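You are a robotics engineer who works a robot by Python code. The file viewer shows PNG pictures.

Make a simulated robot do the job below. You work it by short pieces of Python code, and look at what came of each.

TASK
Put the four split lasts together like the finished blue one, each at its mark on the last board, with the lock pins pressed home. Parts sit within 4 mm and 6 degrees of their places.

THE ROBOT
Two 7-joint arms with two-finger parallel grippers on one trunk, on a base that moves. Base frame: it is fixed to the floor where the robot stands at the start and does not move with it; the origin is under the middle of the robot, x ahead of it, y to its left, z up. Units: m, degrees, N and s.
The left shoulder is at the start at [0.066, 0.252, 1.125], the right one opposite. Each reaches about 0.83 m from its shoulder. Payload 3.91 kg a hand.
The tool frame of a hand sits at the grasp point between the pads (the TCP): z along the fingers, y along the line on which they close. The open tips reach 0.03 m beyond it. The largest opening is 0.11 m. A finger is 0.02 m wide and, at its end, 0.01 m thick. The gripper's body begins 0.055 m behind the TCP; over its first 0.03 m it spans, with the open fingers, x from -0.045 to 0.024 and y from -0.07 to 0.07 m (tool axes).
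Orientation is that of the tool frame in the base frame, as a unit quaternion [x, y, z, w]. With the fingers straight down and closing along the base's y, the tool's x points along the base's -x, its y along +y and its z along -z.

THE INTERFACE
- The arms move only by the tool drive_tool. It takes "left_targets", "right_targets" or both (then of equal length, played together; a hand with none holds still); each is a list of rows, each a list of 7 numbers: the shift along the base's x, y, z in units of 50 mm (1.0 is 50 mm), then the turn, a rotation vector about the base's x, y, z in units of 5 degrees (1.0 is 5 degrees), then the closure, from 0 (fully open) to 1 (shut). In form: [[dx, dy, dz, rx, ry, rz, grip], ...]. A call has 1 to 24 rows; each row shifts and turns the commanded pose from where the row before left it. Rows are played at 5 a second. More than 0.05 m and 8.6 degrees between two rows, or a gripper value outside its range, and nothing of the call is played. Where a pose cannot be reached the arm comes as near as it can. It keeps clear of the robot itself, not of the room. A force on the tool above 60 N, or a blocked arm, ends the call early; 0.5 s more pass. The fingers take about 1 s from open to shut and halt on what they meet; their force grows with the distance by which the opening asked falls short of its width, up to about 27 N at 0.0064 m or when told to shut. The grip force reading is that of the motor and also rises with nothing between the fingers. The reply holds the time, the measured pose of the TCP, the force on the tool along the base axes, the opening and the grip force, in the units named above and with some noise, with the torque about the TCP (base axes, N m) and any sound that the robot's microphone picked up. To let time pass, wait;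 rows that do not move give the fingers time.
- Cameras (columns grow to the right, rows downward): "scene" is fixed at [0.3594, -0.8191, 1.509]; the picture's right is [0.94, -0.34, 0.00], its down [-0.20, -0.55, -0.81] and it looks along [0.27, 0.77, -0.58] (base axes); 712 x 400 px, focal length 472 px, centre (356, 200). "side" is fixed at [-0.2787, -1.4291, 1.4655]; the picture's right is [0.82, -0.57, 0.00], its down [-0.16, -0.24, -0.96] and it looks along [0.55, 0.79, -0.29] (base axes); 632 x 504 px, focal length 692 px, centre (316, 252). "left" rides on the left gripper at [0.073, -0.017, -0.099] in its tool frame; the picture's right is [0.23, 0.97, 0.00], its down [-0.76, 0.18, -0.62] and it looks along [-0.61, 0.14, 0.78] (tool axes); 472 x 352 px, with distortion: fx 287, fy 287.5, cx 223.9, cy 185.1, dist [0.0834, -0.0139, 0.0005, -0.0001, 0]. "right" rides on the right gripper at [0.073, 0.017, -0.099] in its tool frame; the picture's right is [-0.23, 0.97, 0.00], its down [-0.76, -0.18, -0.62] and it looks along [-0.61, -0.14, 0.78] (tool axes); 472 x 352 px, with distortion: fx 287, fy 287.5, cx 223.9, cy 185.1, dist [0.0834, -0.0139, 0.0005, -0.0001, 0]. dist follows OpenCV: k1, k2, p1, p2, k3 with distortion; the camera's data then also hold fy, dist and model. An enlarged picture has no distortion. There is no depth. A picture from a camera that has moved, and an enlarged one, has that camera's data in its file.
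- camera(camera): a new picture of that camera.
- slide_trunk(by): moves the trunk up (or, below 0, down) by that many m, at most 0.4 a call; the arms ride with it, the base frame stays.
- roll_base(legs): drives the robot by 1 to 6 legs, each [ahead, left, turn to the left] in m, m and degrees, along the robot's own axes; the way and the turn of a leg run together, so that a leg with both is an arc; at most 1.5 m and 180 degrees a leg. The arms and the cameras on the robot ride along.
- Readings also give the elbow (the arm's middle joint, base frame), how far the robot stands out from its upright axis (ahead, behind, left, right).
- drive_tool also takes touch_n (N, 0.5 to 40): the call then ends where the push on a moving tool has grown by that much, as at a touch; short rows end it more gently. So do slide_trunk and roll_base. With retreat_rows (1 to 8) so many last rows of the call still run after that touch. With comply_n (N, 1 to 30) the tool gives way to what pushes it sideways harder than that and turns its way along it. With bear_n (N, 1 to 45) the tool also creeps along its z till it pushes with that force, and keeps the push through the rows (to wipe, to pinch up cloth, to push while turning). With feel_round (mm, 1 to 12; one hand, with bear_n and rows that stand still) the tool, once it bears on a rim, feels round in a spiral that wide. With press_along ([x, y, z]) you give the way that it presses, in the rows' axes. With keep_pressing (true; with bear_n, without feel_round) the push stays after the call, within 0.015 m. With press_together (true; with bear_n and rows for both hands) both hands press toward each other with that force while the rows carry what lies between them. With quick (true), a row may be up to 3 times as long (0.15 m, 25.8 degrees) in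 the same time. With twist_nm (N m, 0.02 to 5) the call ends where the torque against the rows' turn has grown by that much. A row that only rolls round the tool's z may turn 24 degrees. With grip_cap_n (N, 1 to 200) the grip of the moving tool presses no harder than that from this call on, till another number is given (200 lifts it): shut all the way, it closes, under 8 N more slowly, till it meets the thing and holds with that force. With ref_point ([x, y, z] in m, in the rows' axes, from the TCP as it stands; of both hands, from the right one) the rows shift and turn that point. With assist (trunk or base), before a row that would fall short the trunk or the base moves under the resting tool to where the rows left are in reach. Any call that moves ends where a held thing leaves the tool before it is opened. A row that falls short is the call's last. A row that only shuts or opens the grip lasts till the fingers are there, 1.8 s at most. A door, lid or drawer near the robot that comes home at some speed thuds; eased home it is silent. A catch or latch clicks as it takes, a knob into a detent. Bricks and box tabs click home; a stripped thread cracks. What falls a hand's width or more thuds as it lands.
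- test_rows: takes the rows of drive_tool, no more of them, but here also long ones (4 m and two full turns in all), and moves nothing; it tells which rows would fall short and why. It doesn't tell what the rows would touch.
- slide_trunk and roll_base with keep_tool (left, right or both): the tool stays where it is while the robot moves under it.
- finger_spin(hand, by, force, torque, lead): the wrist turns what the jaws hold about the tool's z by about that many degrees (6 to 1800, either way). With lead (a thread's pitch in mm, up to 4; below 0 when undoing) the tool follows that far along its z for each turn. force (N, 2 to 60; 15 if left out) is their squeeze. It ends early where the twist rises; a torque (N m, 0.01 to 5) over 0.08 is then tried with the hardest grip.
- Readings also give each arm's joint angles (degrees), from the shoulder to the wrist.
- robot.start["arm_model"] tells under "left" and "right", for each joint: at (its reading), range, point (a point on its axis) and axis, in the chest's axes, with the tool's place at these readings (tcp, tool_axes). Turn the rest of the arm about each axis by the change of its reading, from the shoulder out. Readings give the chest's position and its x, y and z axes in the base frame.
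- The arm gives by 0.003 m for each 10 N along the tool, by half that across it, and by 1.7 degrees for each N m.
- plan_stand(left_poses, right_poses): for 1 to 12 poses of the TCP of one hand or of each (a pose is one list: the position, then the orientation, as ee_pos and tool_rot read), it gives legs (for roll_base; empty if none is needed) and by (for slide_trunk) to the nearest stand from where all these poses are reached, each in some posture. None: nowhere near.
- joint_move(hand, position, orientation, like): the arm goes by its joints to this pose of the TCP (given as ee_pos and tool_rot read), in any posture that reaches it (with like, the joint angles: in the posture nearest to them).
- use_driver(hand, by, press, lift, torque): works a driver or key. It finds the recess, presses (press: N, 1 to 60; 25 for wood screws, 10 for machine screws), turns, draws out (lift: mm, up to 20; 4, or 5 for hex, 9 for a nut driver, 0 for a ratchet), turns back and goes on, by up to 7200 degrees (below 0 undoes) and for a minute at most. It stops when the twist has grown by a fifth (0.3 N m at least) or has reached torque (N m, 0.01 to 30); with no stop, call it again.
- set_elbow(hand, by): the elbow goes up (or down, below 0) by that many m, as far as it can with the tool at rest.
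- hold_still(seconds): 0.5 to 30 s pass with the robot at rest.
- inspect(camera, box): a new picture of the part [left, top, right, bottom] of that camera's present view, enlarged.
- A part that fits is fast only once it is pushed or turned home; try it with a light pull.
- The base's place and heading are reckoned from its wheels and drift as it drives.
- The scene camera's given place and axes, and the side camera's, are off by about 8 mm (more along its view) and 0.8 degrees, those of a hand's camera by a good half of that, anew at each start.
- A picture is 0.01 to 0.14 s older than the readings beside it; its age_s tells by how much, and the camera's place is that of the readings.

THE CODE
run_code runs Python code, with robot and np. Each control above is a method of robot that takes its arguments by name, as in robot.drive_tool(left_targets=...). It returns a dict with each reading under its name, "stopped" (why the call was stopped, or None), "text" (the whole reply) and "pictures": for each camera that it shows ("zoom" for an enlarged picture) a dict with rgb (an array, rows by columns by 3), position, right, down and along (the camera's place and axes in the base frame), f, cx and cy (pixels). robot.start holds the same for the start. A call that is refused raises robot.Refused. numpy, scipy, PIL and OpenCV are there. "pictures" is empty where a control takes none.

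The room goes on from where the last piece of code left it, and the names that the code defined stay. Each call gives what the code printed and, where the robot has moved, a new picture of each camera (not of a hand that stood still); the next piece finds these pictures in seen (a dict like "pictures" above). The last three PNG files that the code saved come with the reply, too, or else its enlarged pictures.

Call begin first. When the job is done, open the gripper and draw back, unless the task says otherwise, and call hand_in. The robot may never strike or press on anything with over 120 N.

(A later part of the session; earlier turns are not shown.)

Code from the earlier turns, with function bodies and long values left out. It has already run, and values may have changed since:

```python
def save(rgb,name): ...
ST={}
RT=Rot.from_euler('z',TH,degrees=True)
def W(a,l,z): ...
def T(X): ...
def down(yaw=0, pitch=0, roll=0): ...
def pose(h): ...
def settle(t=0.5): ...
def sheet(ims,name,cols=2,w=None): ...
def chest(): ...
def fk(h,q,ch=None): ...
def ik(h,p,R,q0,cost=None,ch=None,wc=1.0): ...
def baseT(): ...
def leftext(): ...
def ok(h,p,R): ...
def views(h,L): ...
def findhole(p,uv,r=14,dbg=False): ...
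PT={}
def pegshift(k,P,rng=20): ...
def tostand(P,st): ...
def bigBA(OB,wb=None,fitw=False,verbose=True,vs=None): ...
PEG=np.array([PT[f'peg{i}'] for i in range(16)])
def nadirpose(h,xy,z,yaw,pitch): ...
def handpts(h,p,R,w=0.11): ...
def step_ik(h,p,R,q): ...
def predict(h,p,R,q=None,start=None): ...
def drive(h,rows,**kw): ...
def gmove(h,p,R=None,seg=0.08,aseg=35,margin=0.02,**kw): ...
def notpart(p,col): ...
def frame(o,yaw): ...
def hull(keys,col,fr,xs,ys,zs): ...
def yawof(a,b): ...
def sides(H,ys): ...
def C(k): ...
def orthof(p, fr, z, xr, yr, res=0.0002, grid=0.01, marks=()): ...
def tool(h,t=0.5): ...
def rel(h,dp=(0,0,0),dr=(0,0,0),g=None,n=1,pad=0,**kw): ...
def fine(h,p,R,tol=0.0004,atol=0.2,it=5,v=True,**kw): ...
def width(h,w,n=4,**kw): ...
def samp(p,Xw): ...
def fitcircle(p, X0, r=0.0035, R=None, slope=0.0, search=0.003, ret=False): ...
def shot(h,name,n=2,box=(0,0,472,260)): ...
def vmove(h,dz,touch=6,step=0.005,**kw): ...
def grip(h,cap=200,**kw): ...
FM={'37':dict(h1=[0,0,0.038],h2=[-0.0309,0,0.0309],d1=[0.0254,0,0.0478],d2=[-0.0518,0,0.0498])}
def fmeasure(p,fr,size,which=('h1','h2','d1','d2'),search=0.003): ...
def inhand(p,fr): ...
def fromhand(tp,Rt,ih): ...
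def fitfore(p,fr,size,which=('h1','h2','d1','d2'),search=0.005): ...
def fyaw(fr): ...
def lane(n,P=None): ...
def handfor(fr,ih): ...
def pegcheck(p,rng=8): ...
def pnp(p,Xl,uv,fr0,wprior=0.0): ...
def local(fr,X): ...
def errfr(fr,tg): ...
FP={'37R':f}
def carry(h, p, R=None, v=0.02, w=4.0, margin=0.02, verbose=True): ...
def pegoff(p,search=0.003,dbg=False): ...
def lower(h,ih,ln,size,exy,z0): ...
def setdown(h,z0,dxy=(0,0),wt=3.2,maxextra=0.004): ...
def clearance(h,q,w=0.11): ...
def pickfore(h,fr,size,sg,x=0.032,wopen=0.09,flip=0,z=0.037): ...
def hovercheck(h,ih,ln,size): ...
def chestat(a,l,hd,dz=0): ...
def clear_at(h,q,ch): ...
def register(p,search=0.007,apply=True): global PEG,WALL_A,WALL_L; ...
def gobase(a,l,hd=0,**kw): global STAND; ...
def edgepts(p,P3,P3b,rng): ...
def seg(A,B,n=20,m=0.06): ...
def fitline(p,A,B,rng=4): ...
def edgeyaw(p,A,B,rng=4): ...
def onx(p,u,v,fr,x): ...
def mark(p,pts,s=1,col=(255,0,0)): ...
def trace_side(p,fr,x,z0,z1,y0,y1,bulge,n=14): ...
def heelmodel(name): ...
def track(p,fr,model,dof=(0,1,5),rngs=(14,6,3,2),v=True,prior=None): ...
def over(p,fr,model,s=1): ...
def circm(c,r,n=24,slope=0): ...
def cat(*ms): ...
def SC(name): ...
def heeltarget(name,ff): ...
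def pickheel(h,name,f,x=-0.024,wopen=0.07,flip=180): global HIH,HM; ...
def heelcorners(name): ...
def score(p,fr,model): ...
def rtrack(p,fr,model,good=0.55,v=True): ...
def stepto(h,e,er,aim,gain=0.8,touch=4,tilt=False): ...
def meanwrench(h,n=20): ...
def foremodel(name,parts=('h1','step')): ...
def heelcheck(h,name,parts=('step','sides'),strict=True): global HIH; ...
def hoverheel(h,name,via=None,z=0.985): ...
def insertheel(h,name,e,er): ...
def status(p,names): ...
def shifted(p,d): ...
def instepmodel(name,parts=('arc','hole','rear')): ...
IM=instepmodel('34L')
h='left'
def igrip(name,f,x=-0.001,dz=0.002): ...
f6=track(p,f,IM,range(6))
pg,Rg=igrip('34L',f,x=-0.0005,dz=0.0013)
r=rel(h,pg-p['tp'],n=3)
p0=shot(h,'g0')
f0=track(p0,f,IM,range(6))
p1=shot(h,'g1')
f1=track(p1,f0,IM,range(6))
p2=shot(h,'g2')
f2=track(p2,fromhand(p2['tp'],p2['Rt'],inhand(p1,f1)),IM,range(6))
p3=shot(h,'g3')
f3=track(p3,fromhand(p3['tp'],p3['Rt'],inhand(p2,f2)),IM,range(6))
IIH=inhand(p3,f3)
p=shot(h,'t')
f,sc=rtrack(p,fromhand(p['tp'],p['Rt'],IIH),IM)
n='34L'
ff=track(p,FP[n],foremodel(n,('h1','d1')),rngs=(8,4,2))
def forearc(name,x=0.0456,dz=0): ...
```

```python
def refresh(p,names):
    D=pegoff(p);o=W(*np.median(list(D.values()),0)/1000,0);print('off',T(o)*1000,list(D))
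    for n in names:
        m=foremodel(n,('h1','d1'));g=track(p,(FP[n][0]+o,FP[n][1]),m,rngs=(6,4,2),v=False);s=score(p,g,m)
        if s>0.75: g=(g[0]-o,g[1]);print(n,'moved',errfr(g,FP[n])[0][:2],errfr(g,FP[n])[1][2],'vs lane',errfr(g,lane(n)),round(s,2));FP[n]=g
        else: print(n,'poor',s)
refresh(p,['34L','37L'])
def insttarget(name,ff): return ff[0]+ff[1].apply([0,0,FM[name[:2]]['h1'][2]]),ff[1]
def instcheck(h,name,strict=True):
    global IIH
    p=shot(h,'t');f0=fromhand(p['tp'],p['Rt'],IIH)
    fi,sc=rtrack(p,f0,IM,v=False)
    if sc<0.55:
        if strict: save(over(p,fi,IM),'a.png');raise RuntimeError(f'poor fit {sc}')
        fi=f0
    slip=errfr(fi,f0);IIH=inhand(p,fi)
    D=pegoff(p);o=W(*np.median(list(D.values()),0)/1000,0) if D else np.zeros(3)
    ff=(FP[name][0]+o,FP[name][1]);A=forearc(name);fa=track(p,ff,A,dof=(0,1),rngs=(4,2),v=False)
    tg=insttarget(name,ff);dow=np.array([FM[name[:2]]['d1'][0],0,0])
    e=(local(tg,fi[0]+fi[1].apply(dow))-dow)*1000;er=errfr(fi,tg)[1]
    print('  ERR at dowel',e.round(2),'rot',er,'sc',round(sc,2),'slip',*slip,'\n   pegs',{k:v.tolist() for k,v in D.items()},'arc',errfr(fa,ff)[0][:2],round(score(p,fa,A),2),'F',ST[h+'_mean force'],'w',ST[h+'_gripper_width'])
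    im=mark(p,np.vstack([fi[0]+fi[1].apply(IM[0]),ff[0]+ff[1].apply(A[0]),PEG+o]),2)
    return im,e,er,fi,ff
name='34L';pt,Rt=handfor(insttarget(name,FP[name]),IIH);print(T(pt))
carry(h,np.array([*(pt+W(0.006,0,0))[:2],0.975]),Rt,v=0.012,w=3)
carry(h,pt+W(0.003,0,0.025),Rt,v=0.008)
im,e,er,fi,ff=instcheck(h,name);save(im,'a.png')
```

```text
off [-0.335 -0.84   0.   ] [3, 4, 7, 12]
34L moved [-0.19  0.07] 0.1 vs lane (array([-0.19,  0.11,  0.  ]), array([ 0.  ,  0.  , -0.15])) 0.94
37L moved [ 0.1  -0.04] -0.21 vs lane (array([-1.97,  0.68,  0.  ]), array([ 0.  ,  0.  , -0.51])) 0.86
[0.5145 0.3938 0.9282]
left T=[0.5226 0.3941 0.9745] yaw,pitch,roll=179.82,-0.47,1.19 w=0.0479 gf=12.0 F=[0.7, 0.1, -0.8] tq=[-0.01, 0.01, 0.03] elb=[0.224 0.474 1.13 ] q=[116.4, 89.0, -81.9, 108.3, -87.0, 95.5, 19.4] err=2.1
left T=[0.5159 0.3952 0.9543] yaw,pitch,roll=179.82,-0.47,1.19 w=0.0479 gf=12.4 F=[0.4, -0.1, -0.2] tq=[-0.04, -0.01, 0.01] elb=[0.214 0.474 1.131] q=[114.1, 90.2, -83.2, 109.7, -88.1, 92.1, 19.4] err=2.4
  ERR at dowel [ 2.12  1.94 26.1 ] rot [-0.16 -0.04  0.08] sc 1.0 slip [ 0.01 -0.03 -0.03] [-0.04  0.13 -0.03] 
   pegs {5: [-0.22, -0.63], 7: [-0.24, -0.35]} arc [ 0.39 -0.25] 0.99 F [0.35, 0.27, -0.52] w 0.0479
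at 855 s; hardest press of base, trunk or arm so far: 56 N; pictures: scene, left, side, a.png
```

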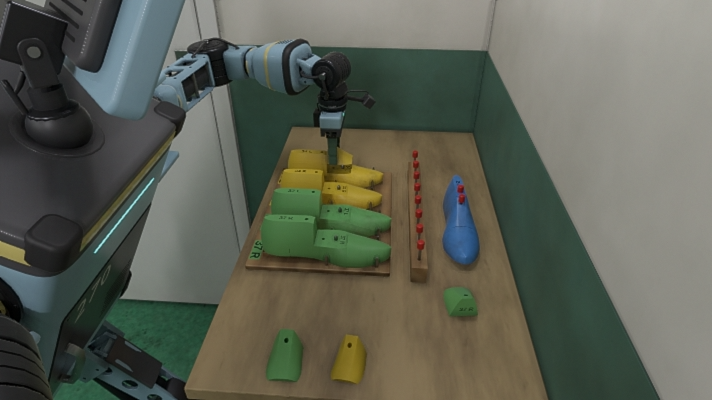

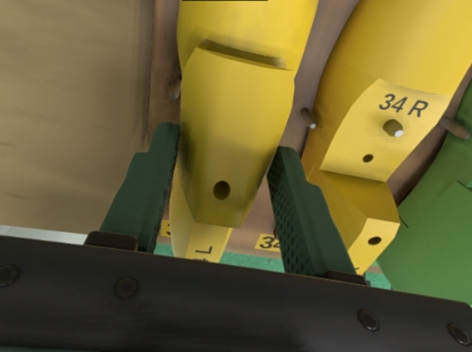

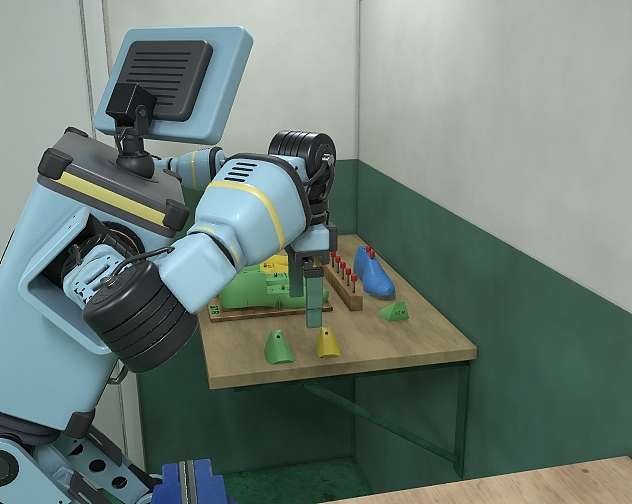

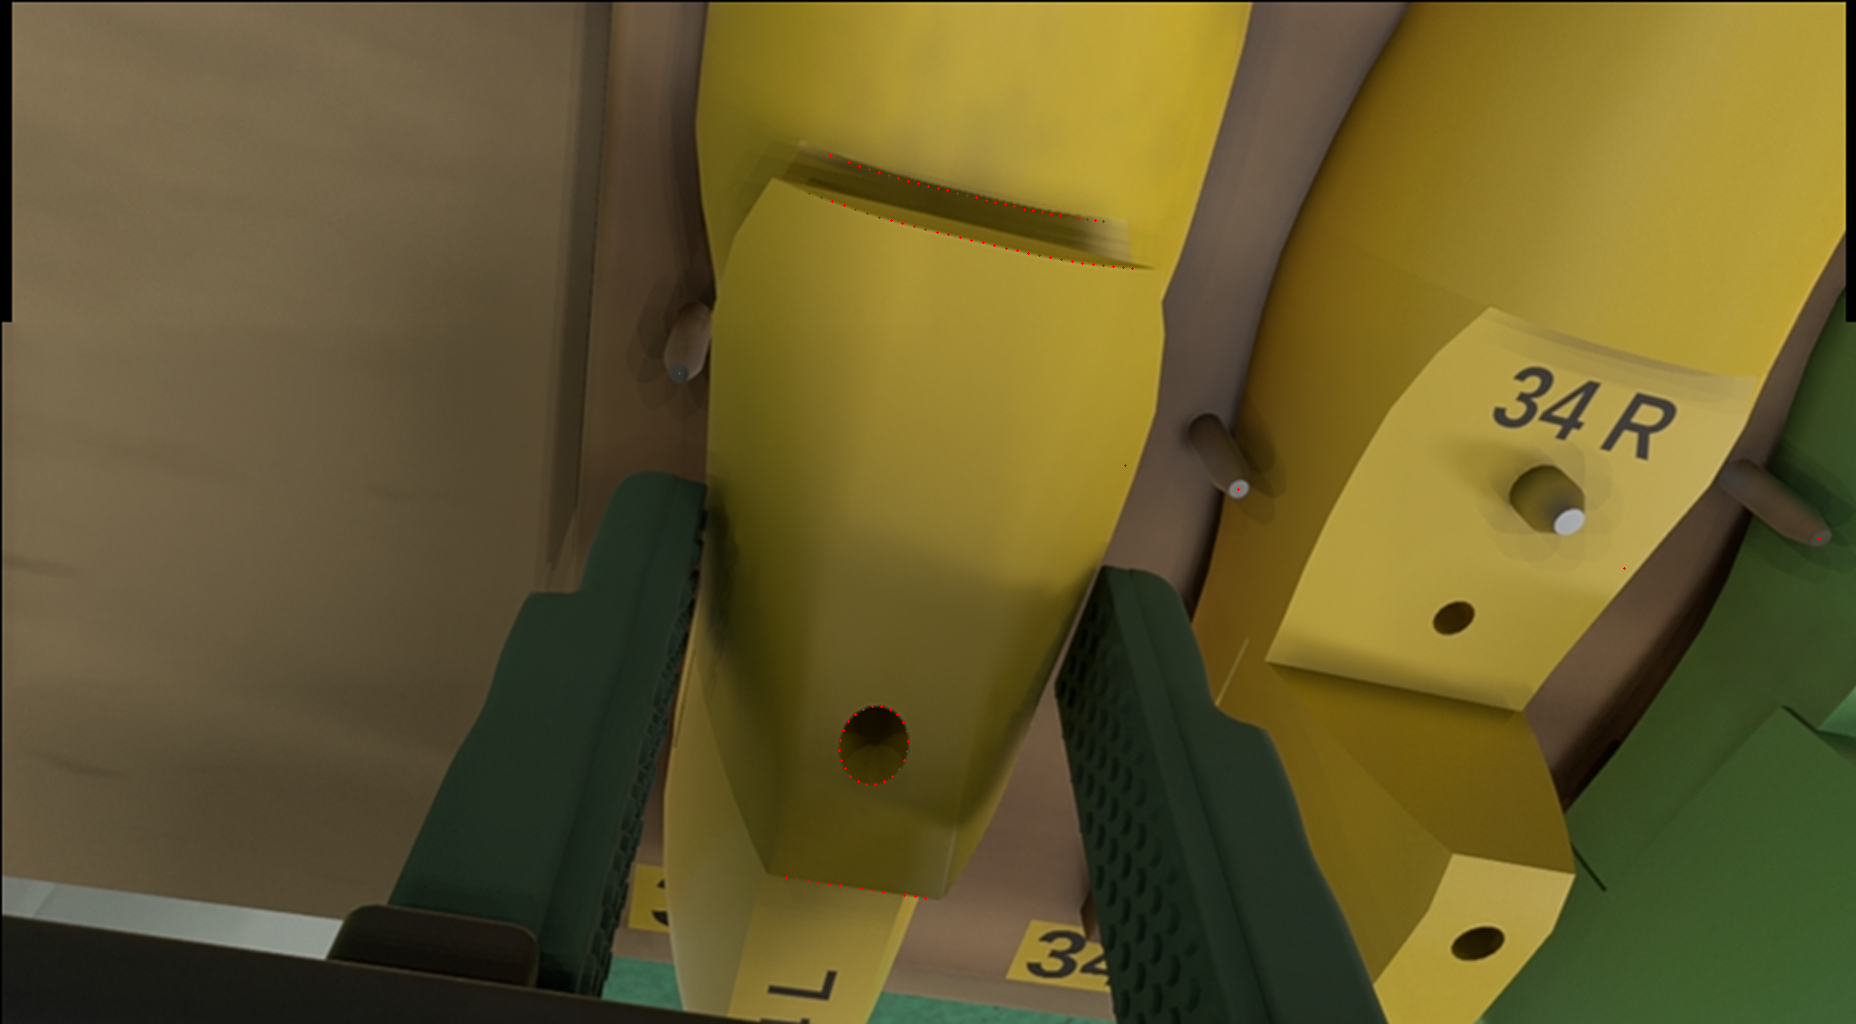

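```python
for aim in ([0.8,0,19],[0.6,0,14],[0.4,0,11.5]):
    r=stepto(h,e,er,aim,touch=3)
    im,e,er,fi,ff=instcheck(h,name)
    if r['stopped']: break
save(im,'a.png')
```

```text
ERR at dowel [ 1.29  0.26 19.38] rot [ 0.29  0.18 -0.14] sc 0.94 slip [-0.02  0.29  0.08] [ 0.48  0.17 -0.18] 
   pegs {5: [-0.46, -0.85], 7: [-0.34, -0.58]} arc [ 0.42 -0.3 ] 0.99 F [0.28, -0.18, -0.46] w 0.0479
  ERR at dowel [ 0.19 -0.3  14.36] rot [ 1.21  0.6  -0.47] sc 0.85 slip [-0.06  0.58  0.23] [ 0.93  0.42 -0.35] 
   pegs {5: [0.16, -1.96], 7: [0.21, -1.64]} arc [ 0.42 -0.33] 0.99 F [0.29, 0.25, -0.37] w 0.0479
  ERR at dowel [ 0.64  0.22 11.39] rot [-0.26  0.11  0.14] sc 1.0 slip [ 0.08 -0.93 -0.26] [-1.52 -0.49  0.55] 
   pegs {5: [0.36, -1.94], 6: [0.22, -1.82], 7: [0.26, -1.47]} arc [0.52 0.1 ] 0.98 F [0.09, 0.11, -0.72] w 0.0479
at 861 s; hardest press of base, trunk or arm so far: 56 N; pictures: scene, left, side, a.png
```

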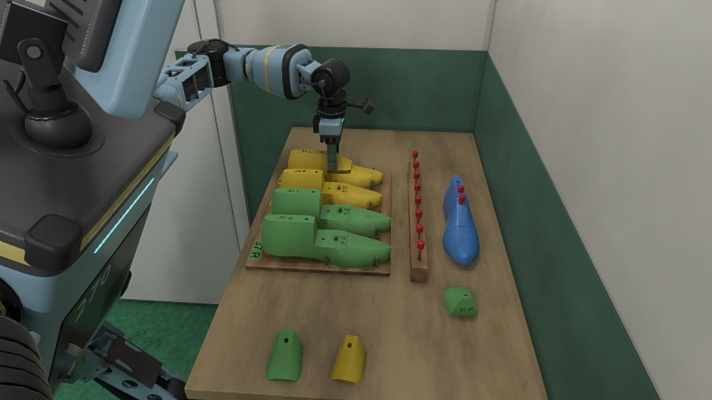

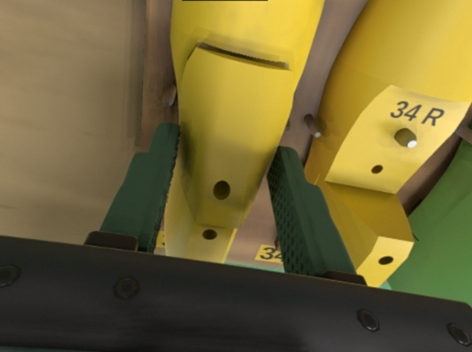

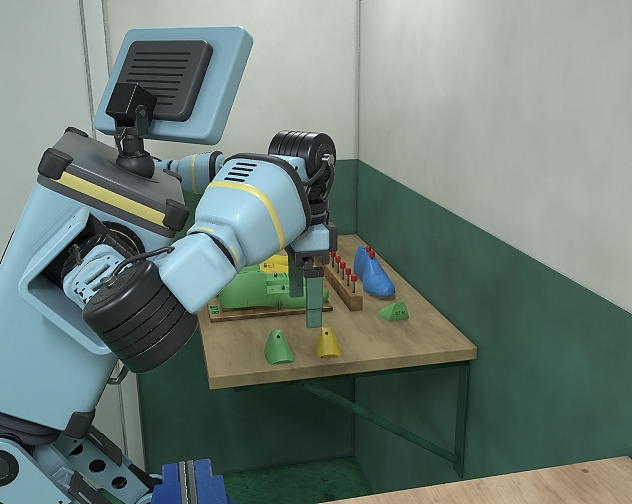

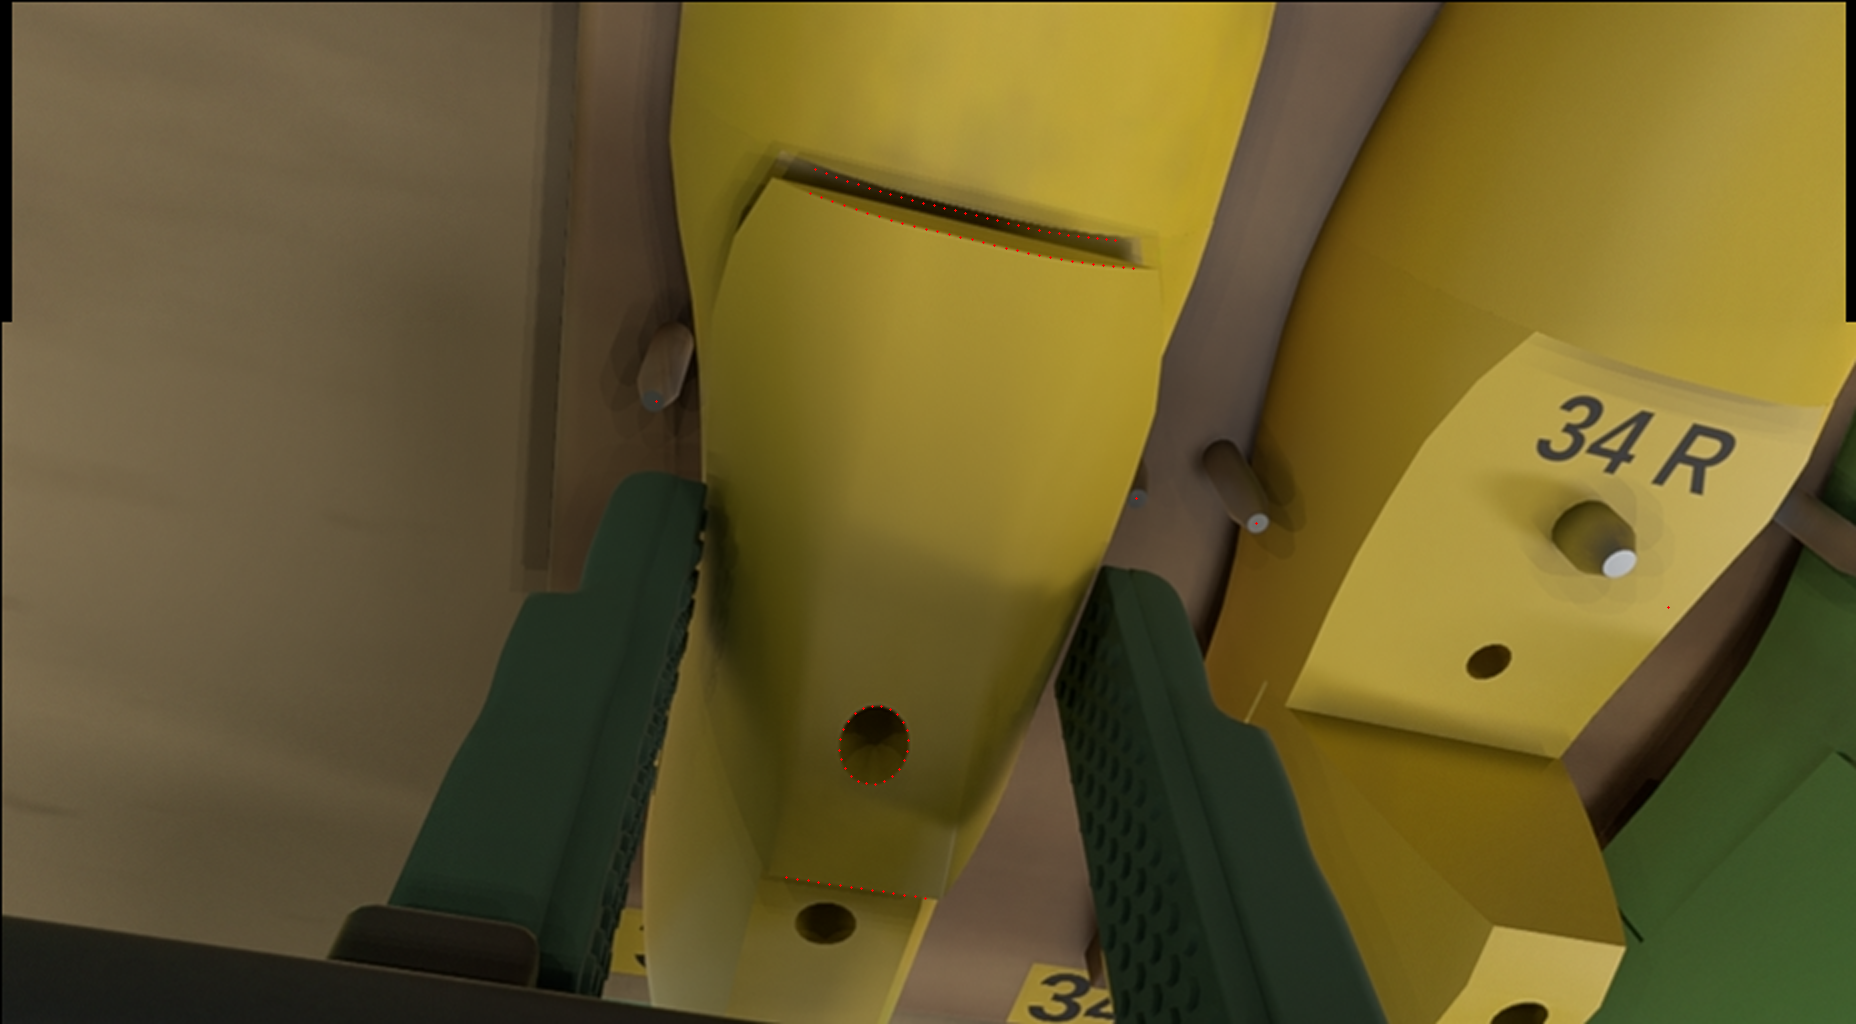

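```python
r=stepto(h,e,er*0,[0.3,0,6.5],touch=3)
im,e,er,fi,ff=instcheck(h,name,strict=False)
if not r['stopped']:
    r=stepto(h,e,er*0,[0.2,0,3],gain=0.5,touch=3)
    im,e,er,fi,ff=instcheck(h,name,strict=False)
if not r['stopped']:
    r=rel(h,(0,0,-(e[2]+2)/1000),n=6,touch_n=4)
    im,e,er,fi,ff=instcheck(h,name,strict=False)
save(im,'a.png')
z=robot.inspect(camera='scene',box=[270,125,400,200])['pictures']['zoom'];save(z['rgb'],'b.png')
```

```text
ERR at dowel [ 0.65 -0.39  7.12] rot [-0.25  0.06  0.14] sc 1.0 slip [0.01 0.01 0.01] [-0.01  0.    0.  ] 
   pegs {5: [-0.15, -1.51], 6: [-0.25, -1.49], 7: [-0.23, -1.05]} arc [0.49 0.08] 0.99 F [-0.08, 0.35, -0.17] w 0.0479
  ERR at dowel [ 0.84 -0.33  2.41] rot [-0.58 -0.08  0.2 ] sc 0.9 slip [ 0.05 -0.16 -0.04] [-0.27 -0.13  0.1 ] 
   pegs {5: [-0.26, -1.16], 6: [-0.31, -1.16], 7: [-0.26, -0.62]} arc [-0.1 -0.5] 0.99 F [-0.17, 0.17, -0.31] w 0.0479
  >> stopped in row 6 (left hand): the force on the tool changed by as much as was asked; the commanded pose now lies on the row's line, as far along as the tool got ["stopped in row 6 (left hand): the force on the tool changed by as much as was asked; the commanded pose now lies on the row's line, as far along as the tool got"]
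  ERR at dowel [ 0.24 -0.07  1.37] rot [-0.07 -0.18 -0.04] sc 0.99 slip [ 0.02  0.21 -0.11] [ 0.43 -0.14 -0.17] 
   pegs {5: [-0.97, -1.5], 6: [-1.03, -1.48], 7: [-0.89, -0.69]} arc [-0.45 -0.43] 0.99 F [0.17, -0.12, -0.08] w 0.0479
at 866 s; hardest press of base, trunk or arm so far: 56 N; pictures: scene, left, side, a.png, b.png
```

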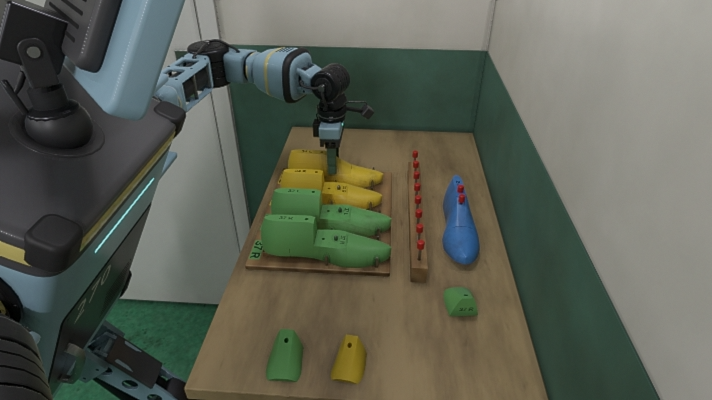

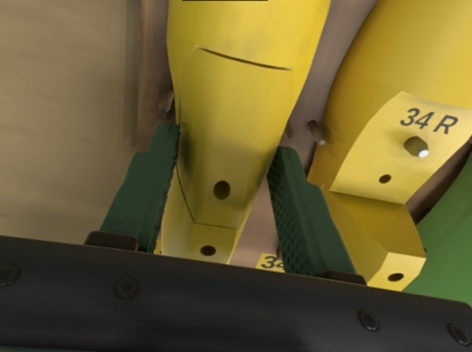

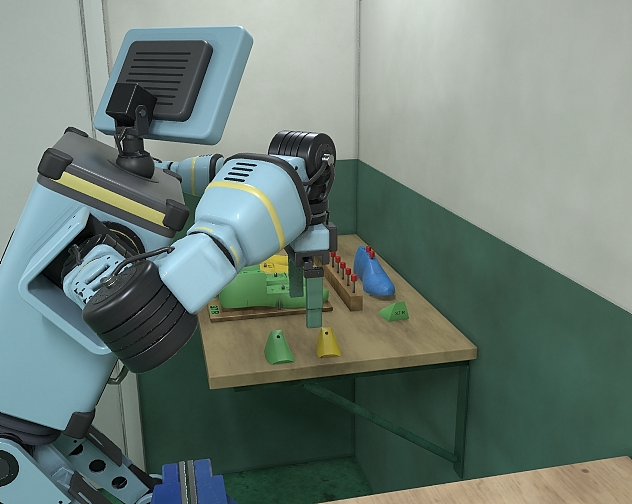

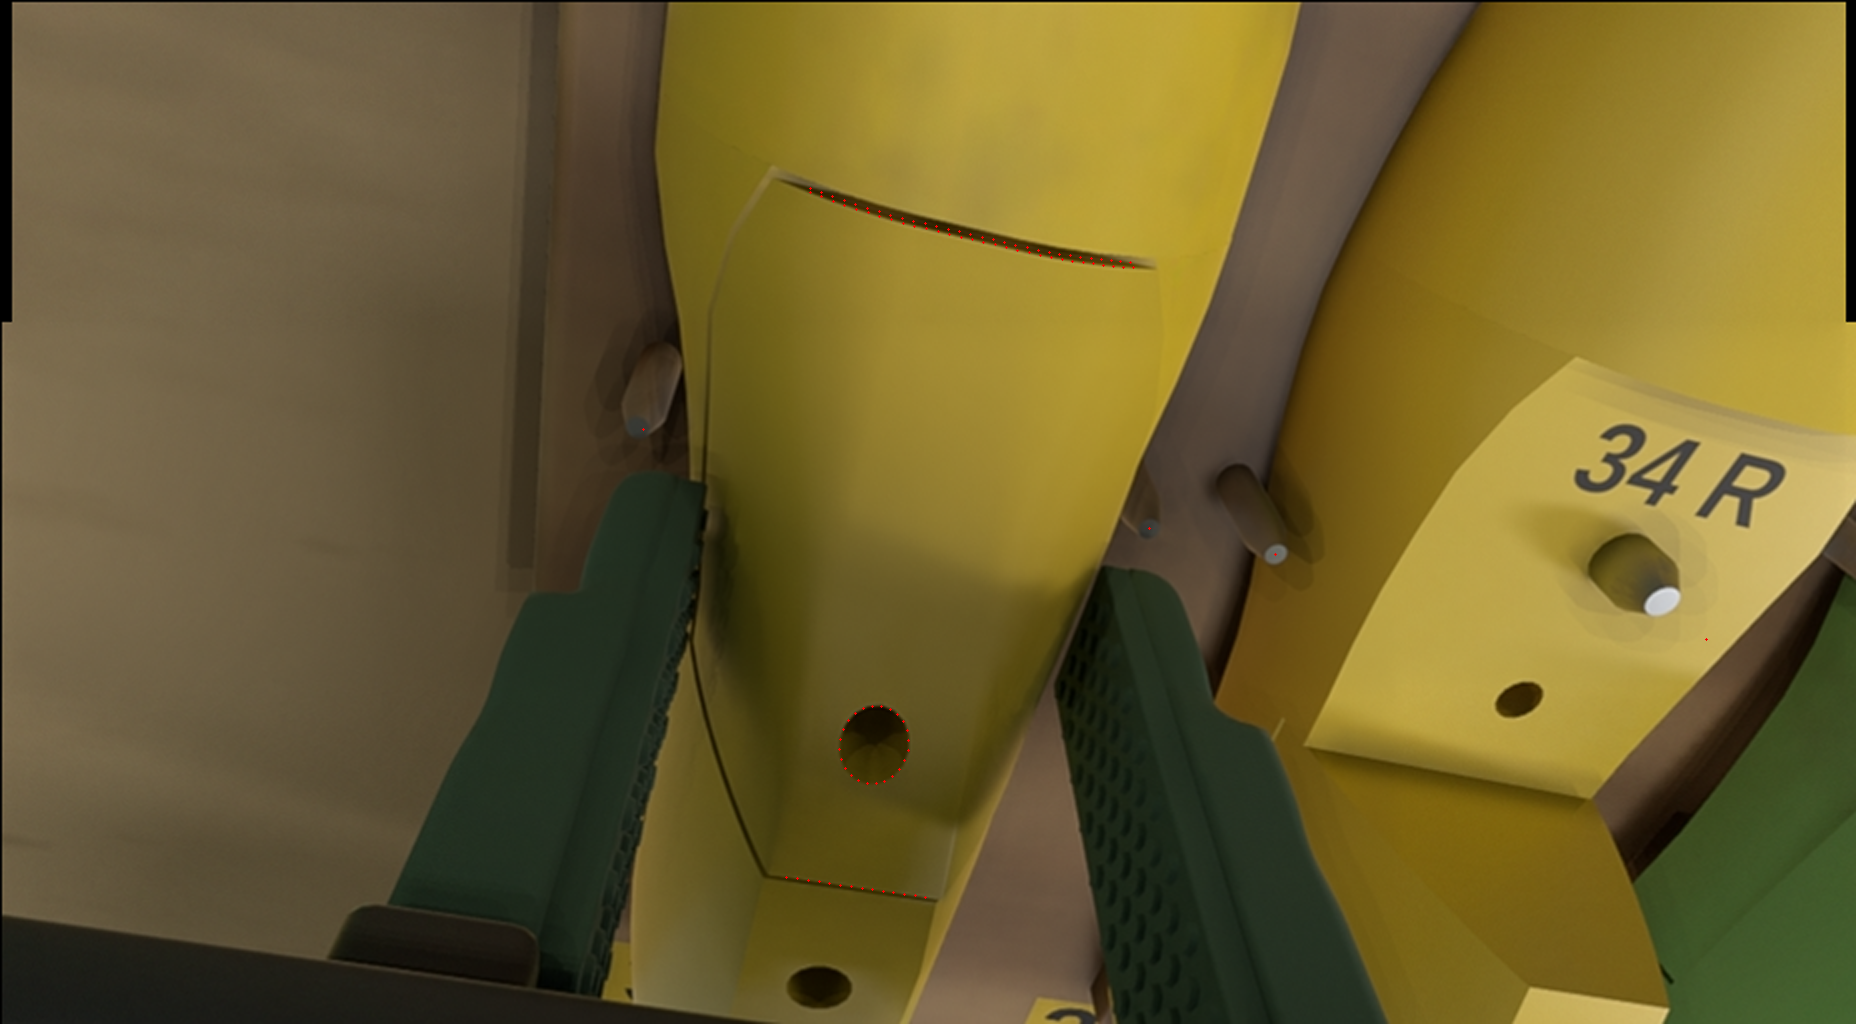

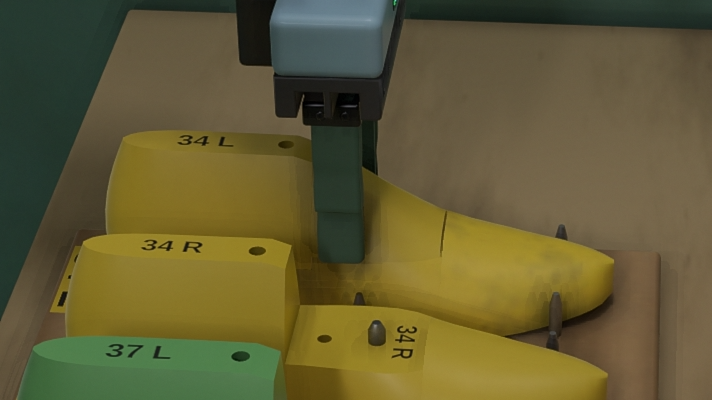

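```python
width(h,0.064,n=5,grip_cap_n=200)
vmove(h,0.05,touch=4)
p=shot(h,'t');D=pegoff(p);o=W(*np.median(list(D.values()),0)/1000,0)
tg=insttarget(name,(FP[name][0]+o,FP[name][1]));g=track(p,tg,IM,rngs=(4,2));print(D,score(p,g,IM))
refresh(p,['34R'])
save(over(p,g,IM),'a.png')
z=robot.inspect(camera='scene',box=[270,125,400,200])['pictures']['zoom'];save(z['rgb'],'b.png')
print({k:T(PT[k]).round(4) for k in PT if k[0]=='I'})
```

```text
width 0.0636 gf 0.0 F [-0.6, 0.3, -0.3]
left T=[0.5142 0.392  0.9787] yaw,pitch,roll=179.82,-0.34,1.10 w=0.0636 gf=0.0 F=[-0.1, -0.3, 0.8] tq=[-0.02, 0.0, 0.02] elb=[0.217 0.472 1.13 ] q=[114.1, 89.8, -79.1, 109.7, -86.6, 96.3, 20.1]
track (array([-0.36, -0.42,  0.  ]), array([0.  , 0.  , 0.01])) n 68 / 68 med 0.24 90% 0.89
{5: array([-0.85, -1.35]), 6: array([-0.91, -1.4 ]), 7: array([-0.77, -0.98])} 0.7075298325081376
off [-0.85 -1.35  0.  ] [5, 6, 7]
34R moved [-0.04 -0.1 ] -0.28 vs lane (array([-0.44,  0.06,  0.  ]), array([ 0.  ,  0.  , -1.13])) 0.93
{'I37L': array([ 0.4962, -0.1303,  0.8883]), 'I34L': array([ 0.4993, -0.0344,  0.8853]), 'I34R': array([ 0.5982, -0.1292,  0.8848]), 'I37R': array([ 0.7957, -0.0087,  0.8879])}
at 871 s; hardest press of base, trunk or arm so far: 56 N; pictures: scene, left, side, a.png, b.png
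```

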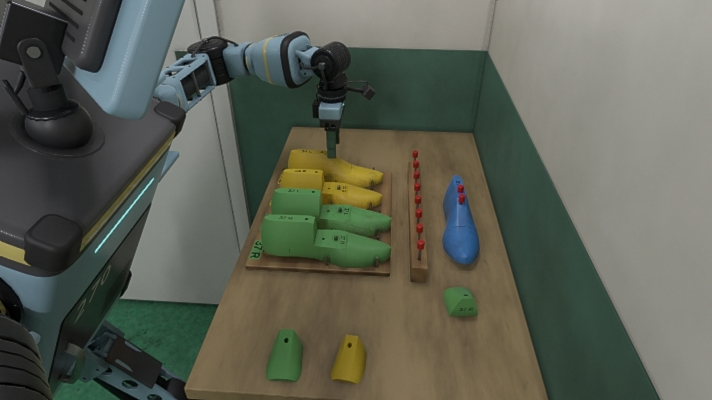

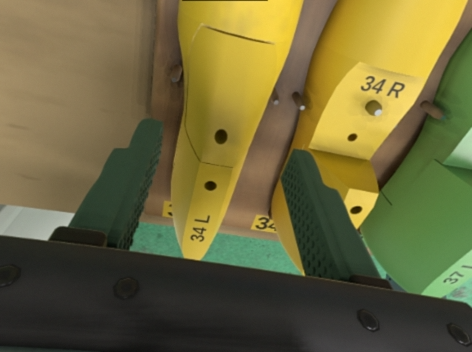

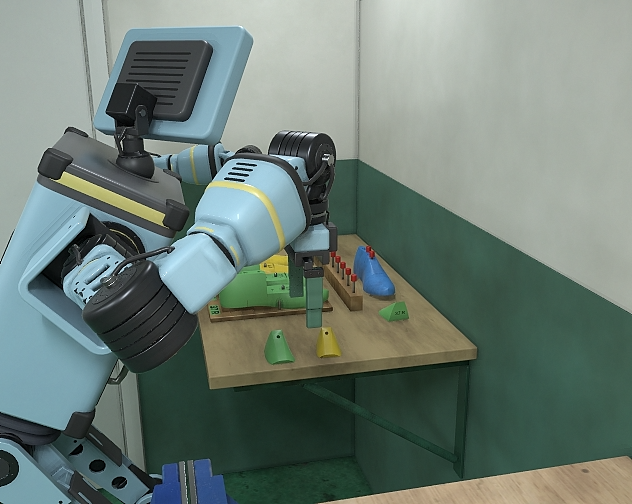

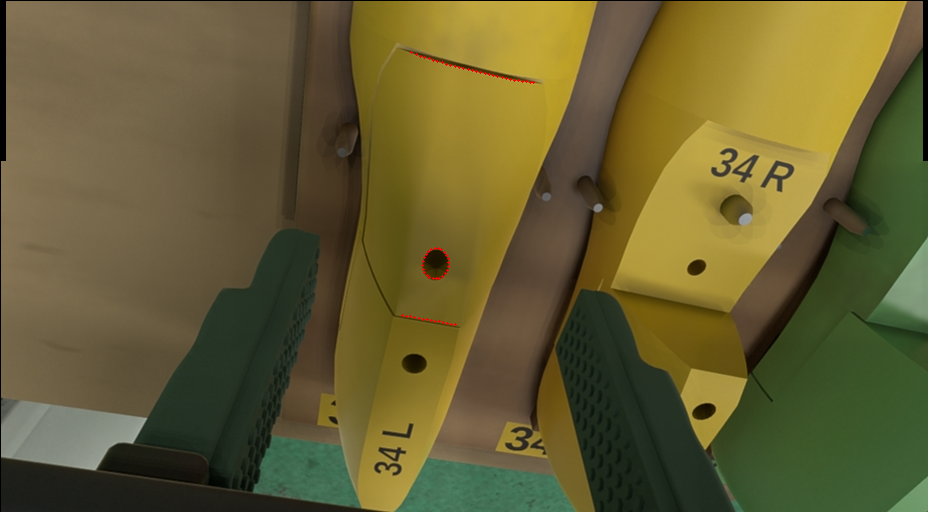

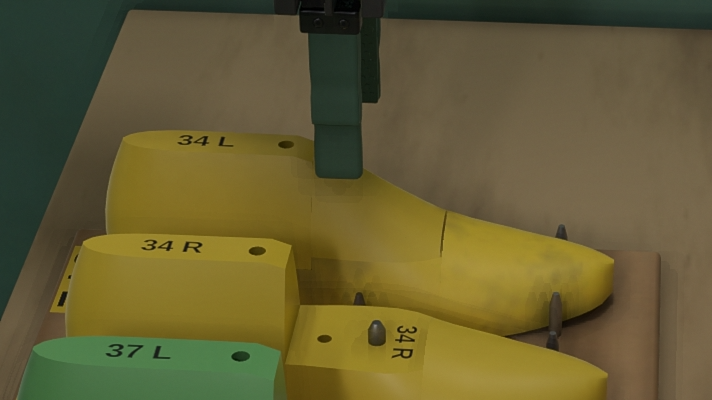

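```python
gmove(h,W(0.53,0.39,1.01),down(180));gmove(h,W(0.55,0.1,1.01),down(180));gmove(h,W(0.55,-0.12,0.99),down(180))
p=shot(h,'ov');save(p['rgb'],'a.png')
for nm in('I34R','I37L'):
    for y in(160,130,110,90):
        print(nm,y,predict(h,W(*T(PT[nm])[:2],0.94),down(y)))
```

```text
left T=[0.5294 0.3914 1.0079] yaw,pitch,roll=-179.60,0.34,0.07 w=0.0636 gf=0.0 F=[-0.2, 0.1, -0.5] tq=[0.01, 0.01, 0.0] elb=[0.242 0.47  1.134] q=[116.2, 85.9, -75.9, 106.5, -86.2, 102.4, 21.4] err=2.6mm 0.53deg
left T=[0.5508 0.0998 1.0101] yaw,pitch,roll=179.93,-0.09,-0.13 w=0.0636 gf=0.1 F=[0.7, -0.3, 0.0] tq=[0.02, -0.05, 0.0] elb=[0.421 0.374 1.137] q=[118.8, 49.6, -77.7, 119.7, -82.8, 101.1, 70.9] err=0.9mm 0.18deg
left T=[ 0.5508 -0.121   0.9899] yaw,pitch,roll=-179.96,0.16,-0.20 w=0.0636 gf=0.0 F=[-0.6, 0.6, 0.9] tq=[0.0, 0.0, -0.01] elb=[0.517 0.181 1.141] q=[120.4, 12.6, -82.6, 101.7, -86.1, 97.3, 89.6] err=1.3mm 0.26deg
I34R 160 ((np.float64(0.09491815091676663), 'wr2'), array([116.1309,   9.9855, -86.1716,  90.6601, -91.8867,  93.5091,  60.6306]))
I34R 130 ((np.float64(0.0949014115312276), 'wr2'), array([116.0826,   9.9915, -86.1158,  90.6791, -91.943 ,  93.5588,  30.641 ]))
I34R 110 ((np.float64(0.09490987566178692), 'wr2'), array([116.038 ,   9.9857, -86.0596,  90.6743, -91.9836,  93.6072,  10.638 ]))
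I34R 90 ((np.float64(0.09491368274427352), 'wr2'), array([116.0011,   9.9822, -86.0138,  90.6723, -92.0182,  93.647 ,  -9.364 ]))
I37L 160 ((np.float64(0.09491926689206458), 'wr2'), array([115.8382,  11.4545, -86.3848, 111.08  , -90.9165,  93.7481,  79.604 ]))
I37L 130 ((np.float64(0.0949185614780778), 'wr2'), array([115.5039,  11.4323, -86.0675, 111.0796, -91.132 ,  94.1001,  49.5983]))
I37L 110 ((np.float64(0.09491833905323903), 'wr2'), array([115.3497,  11.4219, -85.9212, 111.0802, -91.2316,  94.2627,  29.5953]))
I37L 90 ((np.float64(0.0949196908667173), 'wr2'), array([115.2393,  11.4144, -85.8162, 111.0814, -91.3029,  94.3797,   9.5943]))
at 880 s; hardest press of base, trunk or arm so far: 56 N; pictures: scene, left, side, a.png
```

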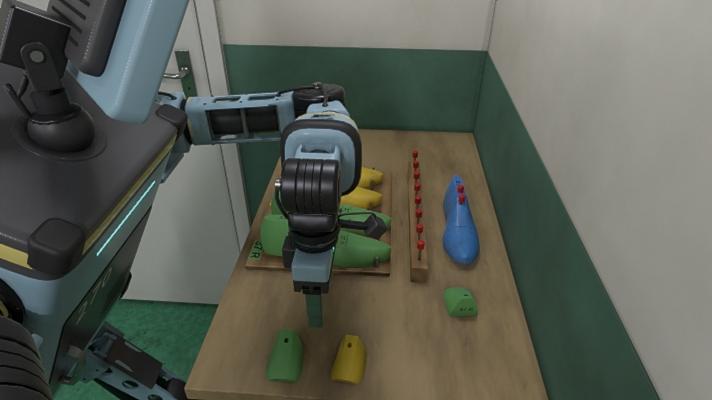

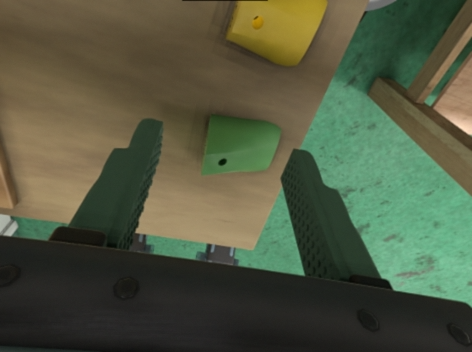

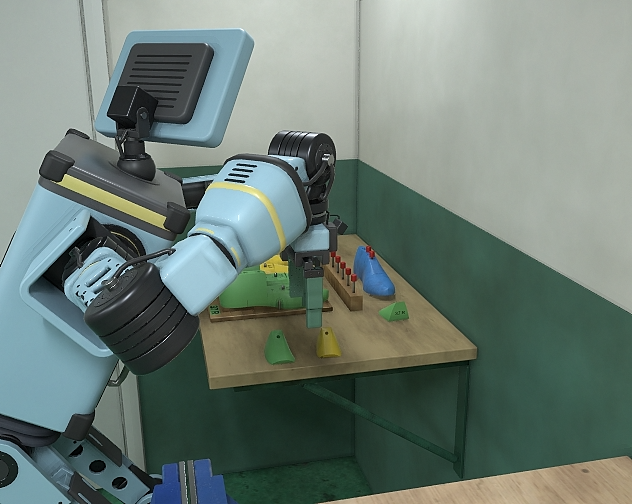

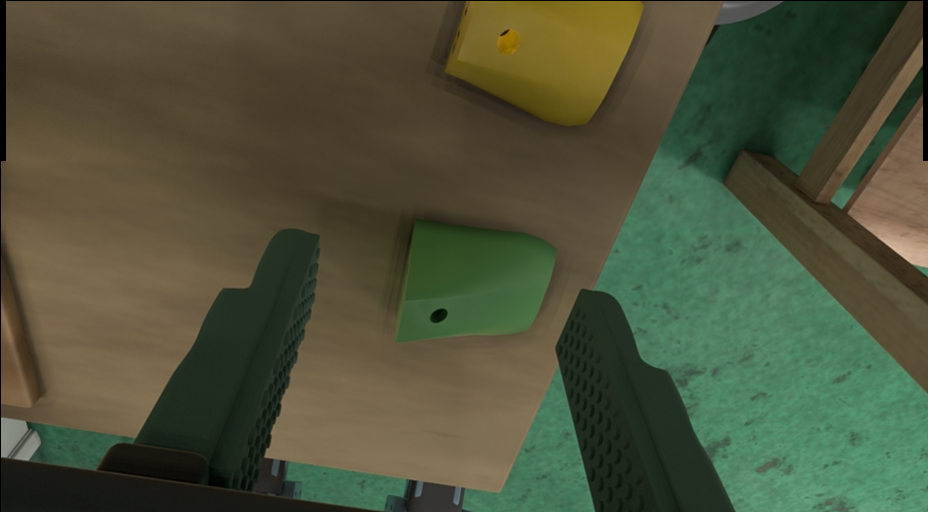

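```python
def findinst(p,name,yaw0,span=25):
    X=PT['I'+name].copy();s=1/0.909 if name[:2]=='37' else 1.0;X[2]=0.85+0.033*s;m=instepmodel(name)
    X,r,e=fitcircle(p,X,0.0037,R=frame([0,0,0],yaw0)[1],slope=-0.57,search=0.007,ret=True);best=(0,None)
    for y in np.arange(yaw0-span,yaw0+span+1,4):
        g=track(p,frame([X[0],X[1],0.85],y),m,rngs=(10,5,2),v=False);sc=score(p,g,m)
        if sc>best[0]: best=(sc,g)
    g=track(p,best[1],m,range(6),rngs=(3,2));print('hole',r,e,'score',best[0],score(p,g,m),T(g[0]),fyaw(g))
    return best[1],score(p,g,m)
name='34R';IM=instepmodel(name)
gmove(h,W(*T(PT['I34R'])[:2],0.945),down(90),step=0.02);width(h,0.068,grip_cap_n=200)
p=shot(h,'t');f,sc=findinst(p,name,-90);save(over(p,f,IM),'a.png')
```

```text
left T=[ 0.5992 -0.128   0.9447] yaw,pitch,roll=90.28,0.06,0.10 w=0.0636 gf=0.1 F=[0.4, -0.7, -0.1] tq=[-0.02, -0.02, -0.01] elb=[0.519 0.168 1.116] q=[116.7, 10.3, -86.1, 90.9, -91.2, 93.8, -9.1] err=1.6mm 0.31deg
width 0.0676 gf 0.0 F [-0.1, -0.1, 0.4]
track (array([ 0.21,  0.27, -0.77]), array([ 0.62, -1.28, -0.24])) n 68 / 68 med 0.09 90% 1.23
hole 3.69 0.032 score 0.767404811237518 0.779766593247353 [ 0.5982 -0.1295  0.8492] -96.72652760803427
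at 886 s; hardest press of base, trunk or arm so far: 56 N; pictures: scene, left, side, a.png
```

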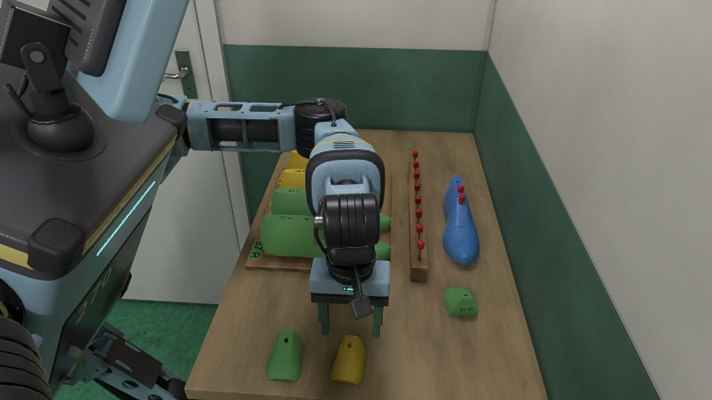

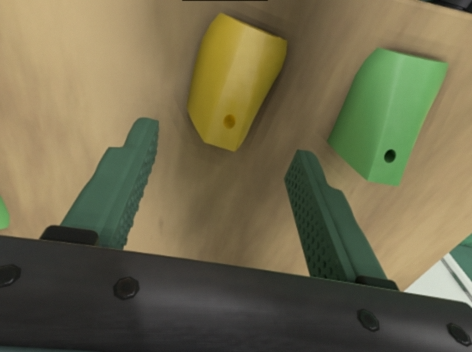

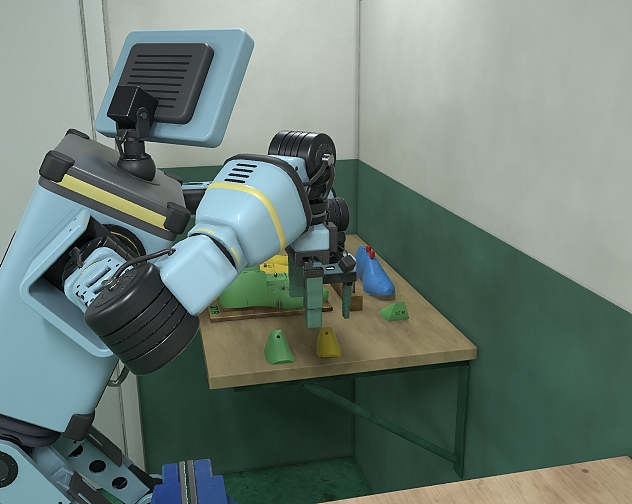

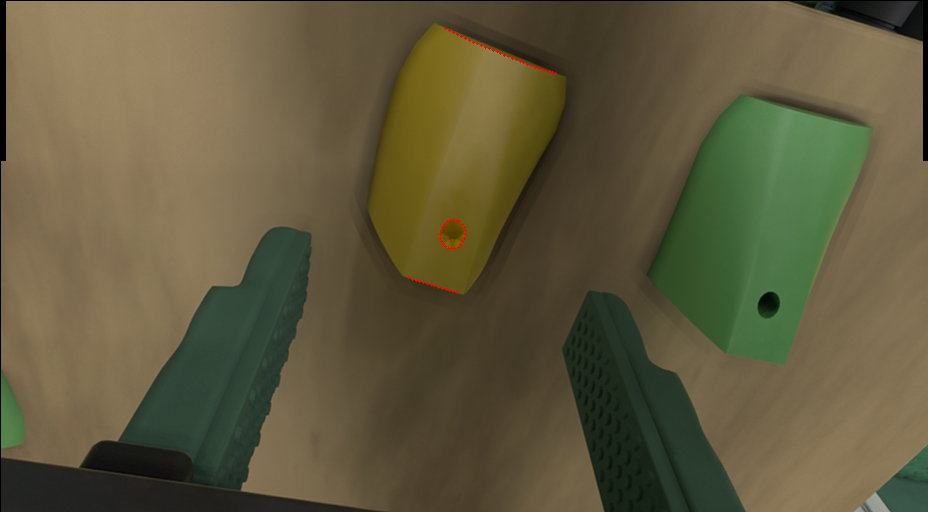

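```python
def pickinst(h,name,f,x=-0.0005):
    global IIH
    pg,Rg=igrip(name,f,x,0.0014)
    fine(h,pg+[0,0,0.055],Rg,tol=0.001,it=1) if np.degrees((Rg*pose(h)[1].inv()).magnitude())<5 else gmove(h,pg+[0,0,0.055],Rg,step=0.02)
    r=vmove(h,-0.03,touch=4)
    if r['stopped']: raise RuntimeError('touch')
    p=shot(h,'t');f=track(p,f,IM);f6,sc=rtrack(p,f,IM);assert sc>0.6
    pg,Rg=igrip(name,f,x,0.0014)
    r=rel(h,pg+[0,0,0.004]-p['tp'],np.degrees((Rg*p['Rt'].inv()).as_rotvec()),n=8,touch_n=4)
    if r['stopped']: raise RuntimeError('touch')
    for i in range(3):
        p0=shot(h,'g0');f=track(p0,f,IM,rngs=(8,4,2),v=False);f0,sc=rtrack(p0,f,IM,v=False);L=local(f0,p0['tp']);print('tcp in part',L,round(sc,2),T(p0['tp']))
        assert sc>0.6
        d=igrip(name,f0,x,0.0014)[0]-p0['tp']
        if np.abs(T(d)).max()<0.0007 or i==2: break
        assert np.linalg.norm(d)<0.008
        r=rel(h,d,n=3,touch_n=3)
    grip(h,cap=14)
    p1=shot(h,'g1');f1,sc=rtrack(p1,f0,IM)
    rel(h,(0,0,0.02),n=8);p2=shot(h,'g2');print(ST[h+'_mean force'],ST[h+'_gripper_width'])
    f2,sc=rtrack(p2,fromhand(p2['tp'],p2['Rt'],inhand(p1,f1)),IM);print(local(f2,p2['tp']),(frame(f2[0],fyaw(f2))[1].inv()*f2[1]).as_rotvec(degrees=True))
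    sheet([over(p1,f1,IM),over(p2,f2,IM)],'a.png');IIH=inhand(p2,f2)
pickinst(h,name,f)
```

```text
left T=[ 0.6008 -0.1291  0.9362] yaw,pitch,roll=83.38,0.02,0.26 w=0.0676 gf=0.0 F=[-0.2, 0.5, -1.8] tq=[0.01, 0.0, 0.02] elb=[0.521 0.169 1.11 ] q=[116.0, 10.1, -86.6, 90.5, -91.9, 93.1, -16.2] err=0.3mm 0.29deg
left T=[ 0.5989 -0.1302  0.9061] yaw,pitch,roll=83.48,-0.04,0.16 w=0.0676 gf=0.1 F=[0.1, 0.1, 0.8] tq=[0.04, 0.0, 0.04] elb=[0.52  0.165 1.096] q=[113.4, 10.0, -88.5, 90.3, -94.4, 90.8, -16.2]
track (array([ 1.  , -0.55,  0.  ]), array([ 0.  ,  0.  , -0.06])) n 68 / 68 med 0.3 90% 1.03
rtrack score 0.88 (array([0.21, 0.23, 0.43]), array([ 0.2 , -0.37, -0.06]))
tcp in part [-0.0082  0.0018  0.0253] 0.67 [ 0.6008 -0.1288  0.8862]
Traceback (most recent call last):
  File "code108", line 24, in <module>
    pickinst(h,name,f)
    ~~~~~~~~^^^^^^^^^^
  File "code108", line 17, in pickinst
    assert np.linalg.norm(d)<0.008
           ^^^^^^^^^^^^^^^^^^^^^^^
AssertionError
at 891 s; hardest press of base, trunk or arm so far: 56 N; pictures: scene, left, side, 2204_zoom.png, 2205_zoom.png, 2206_zoom.png
```

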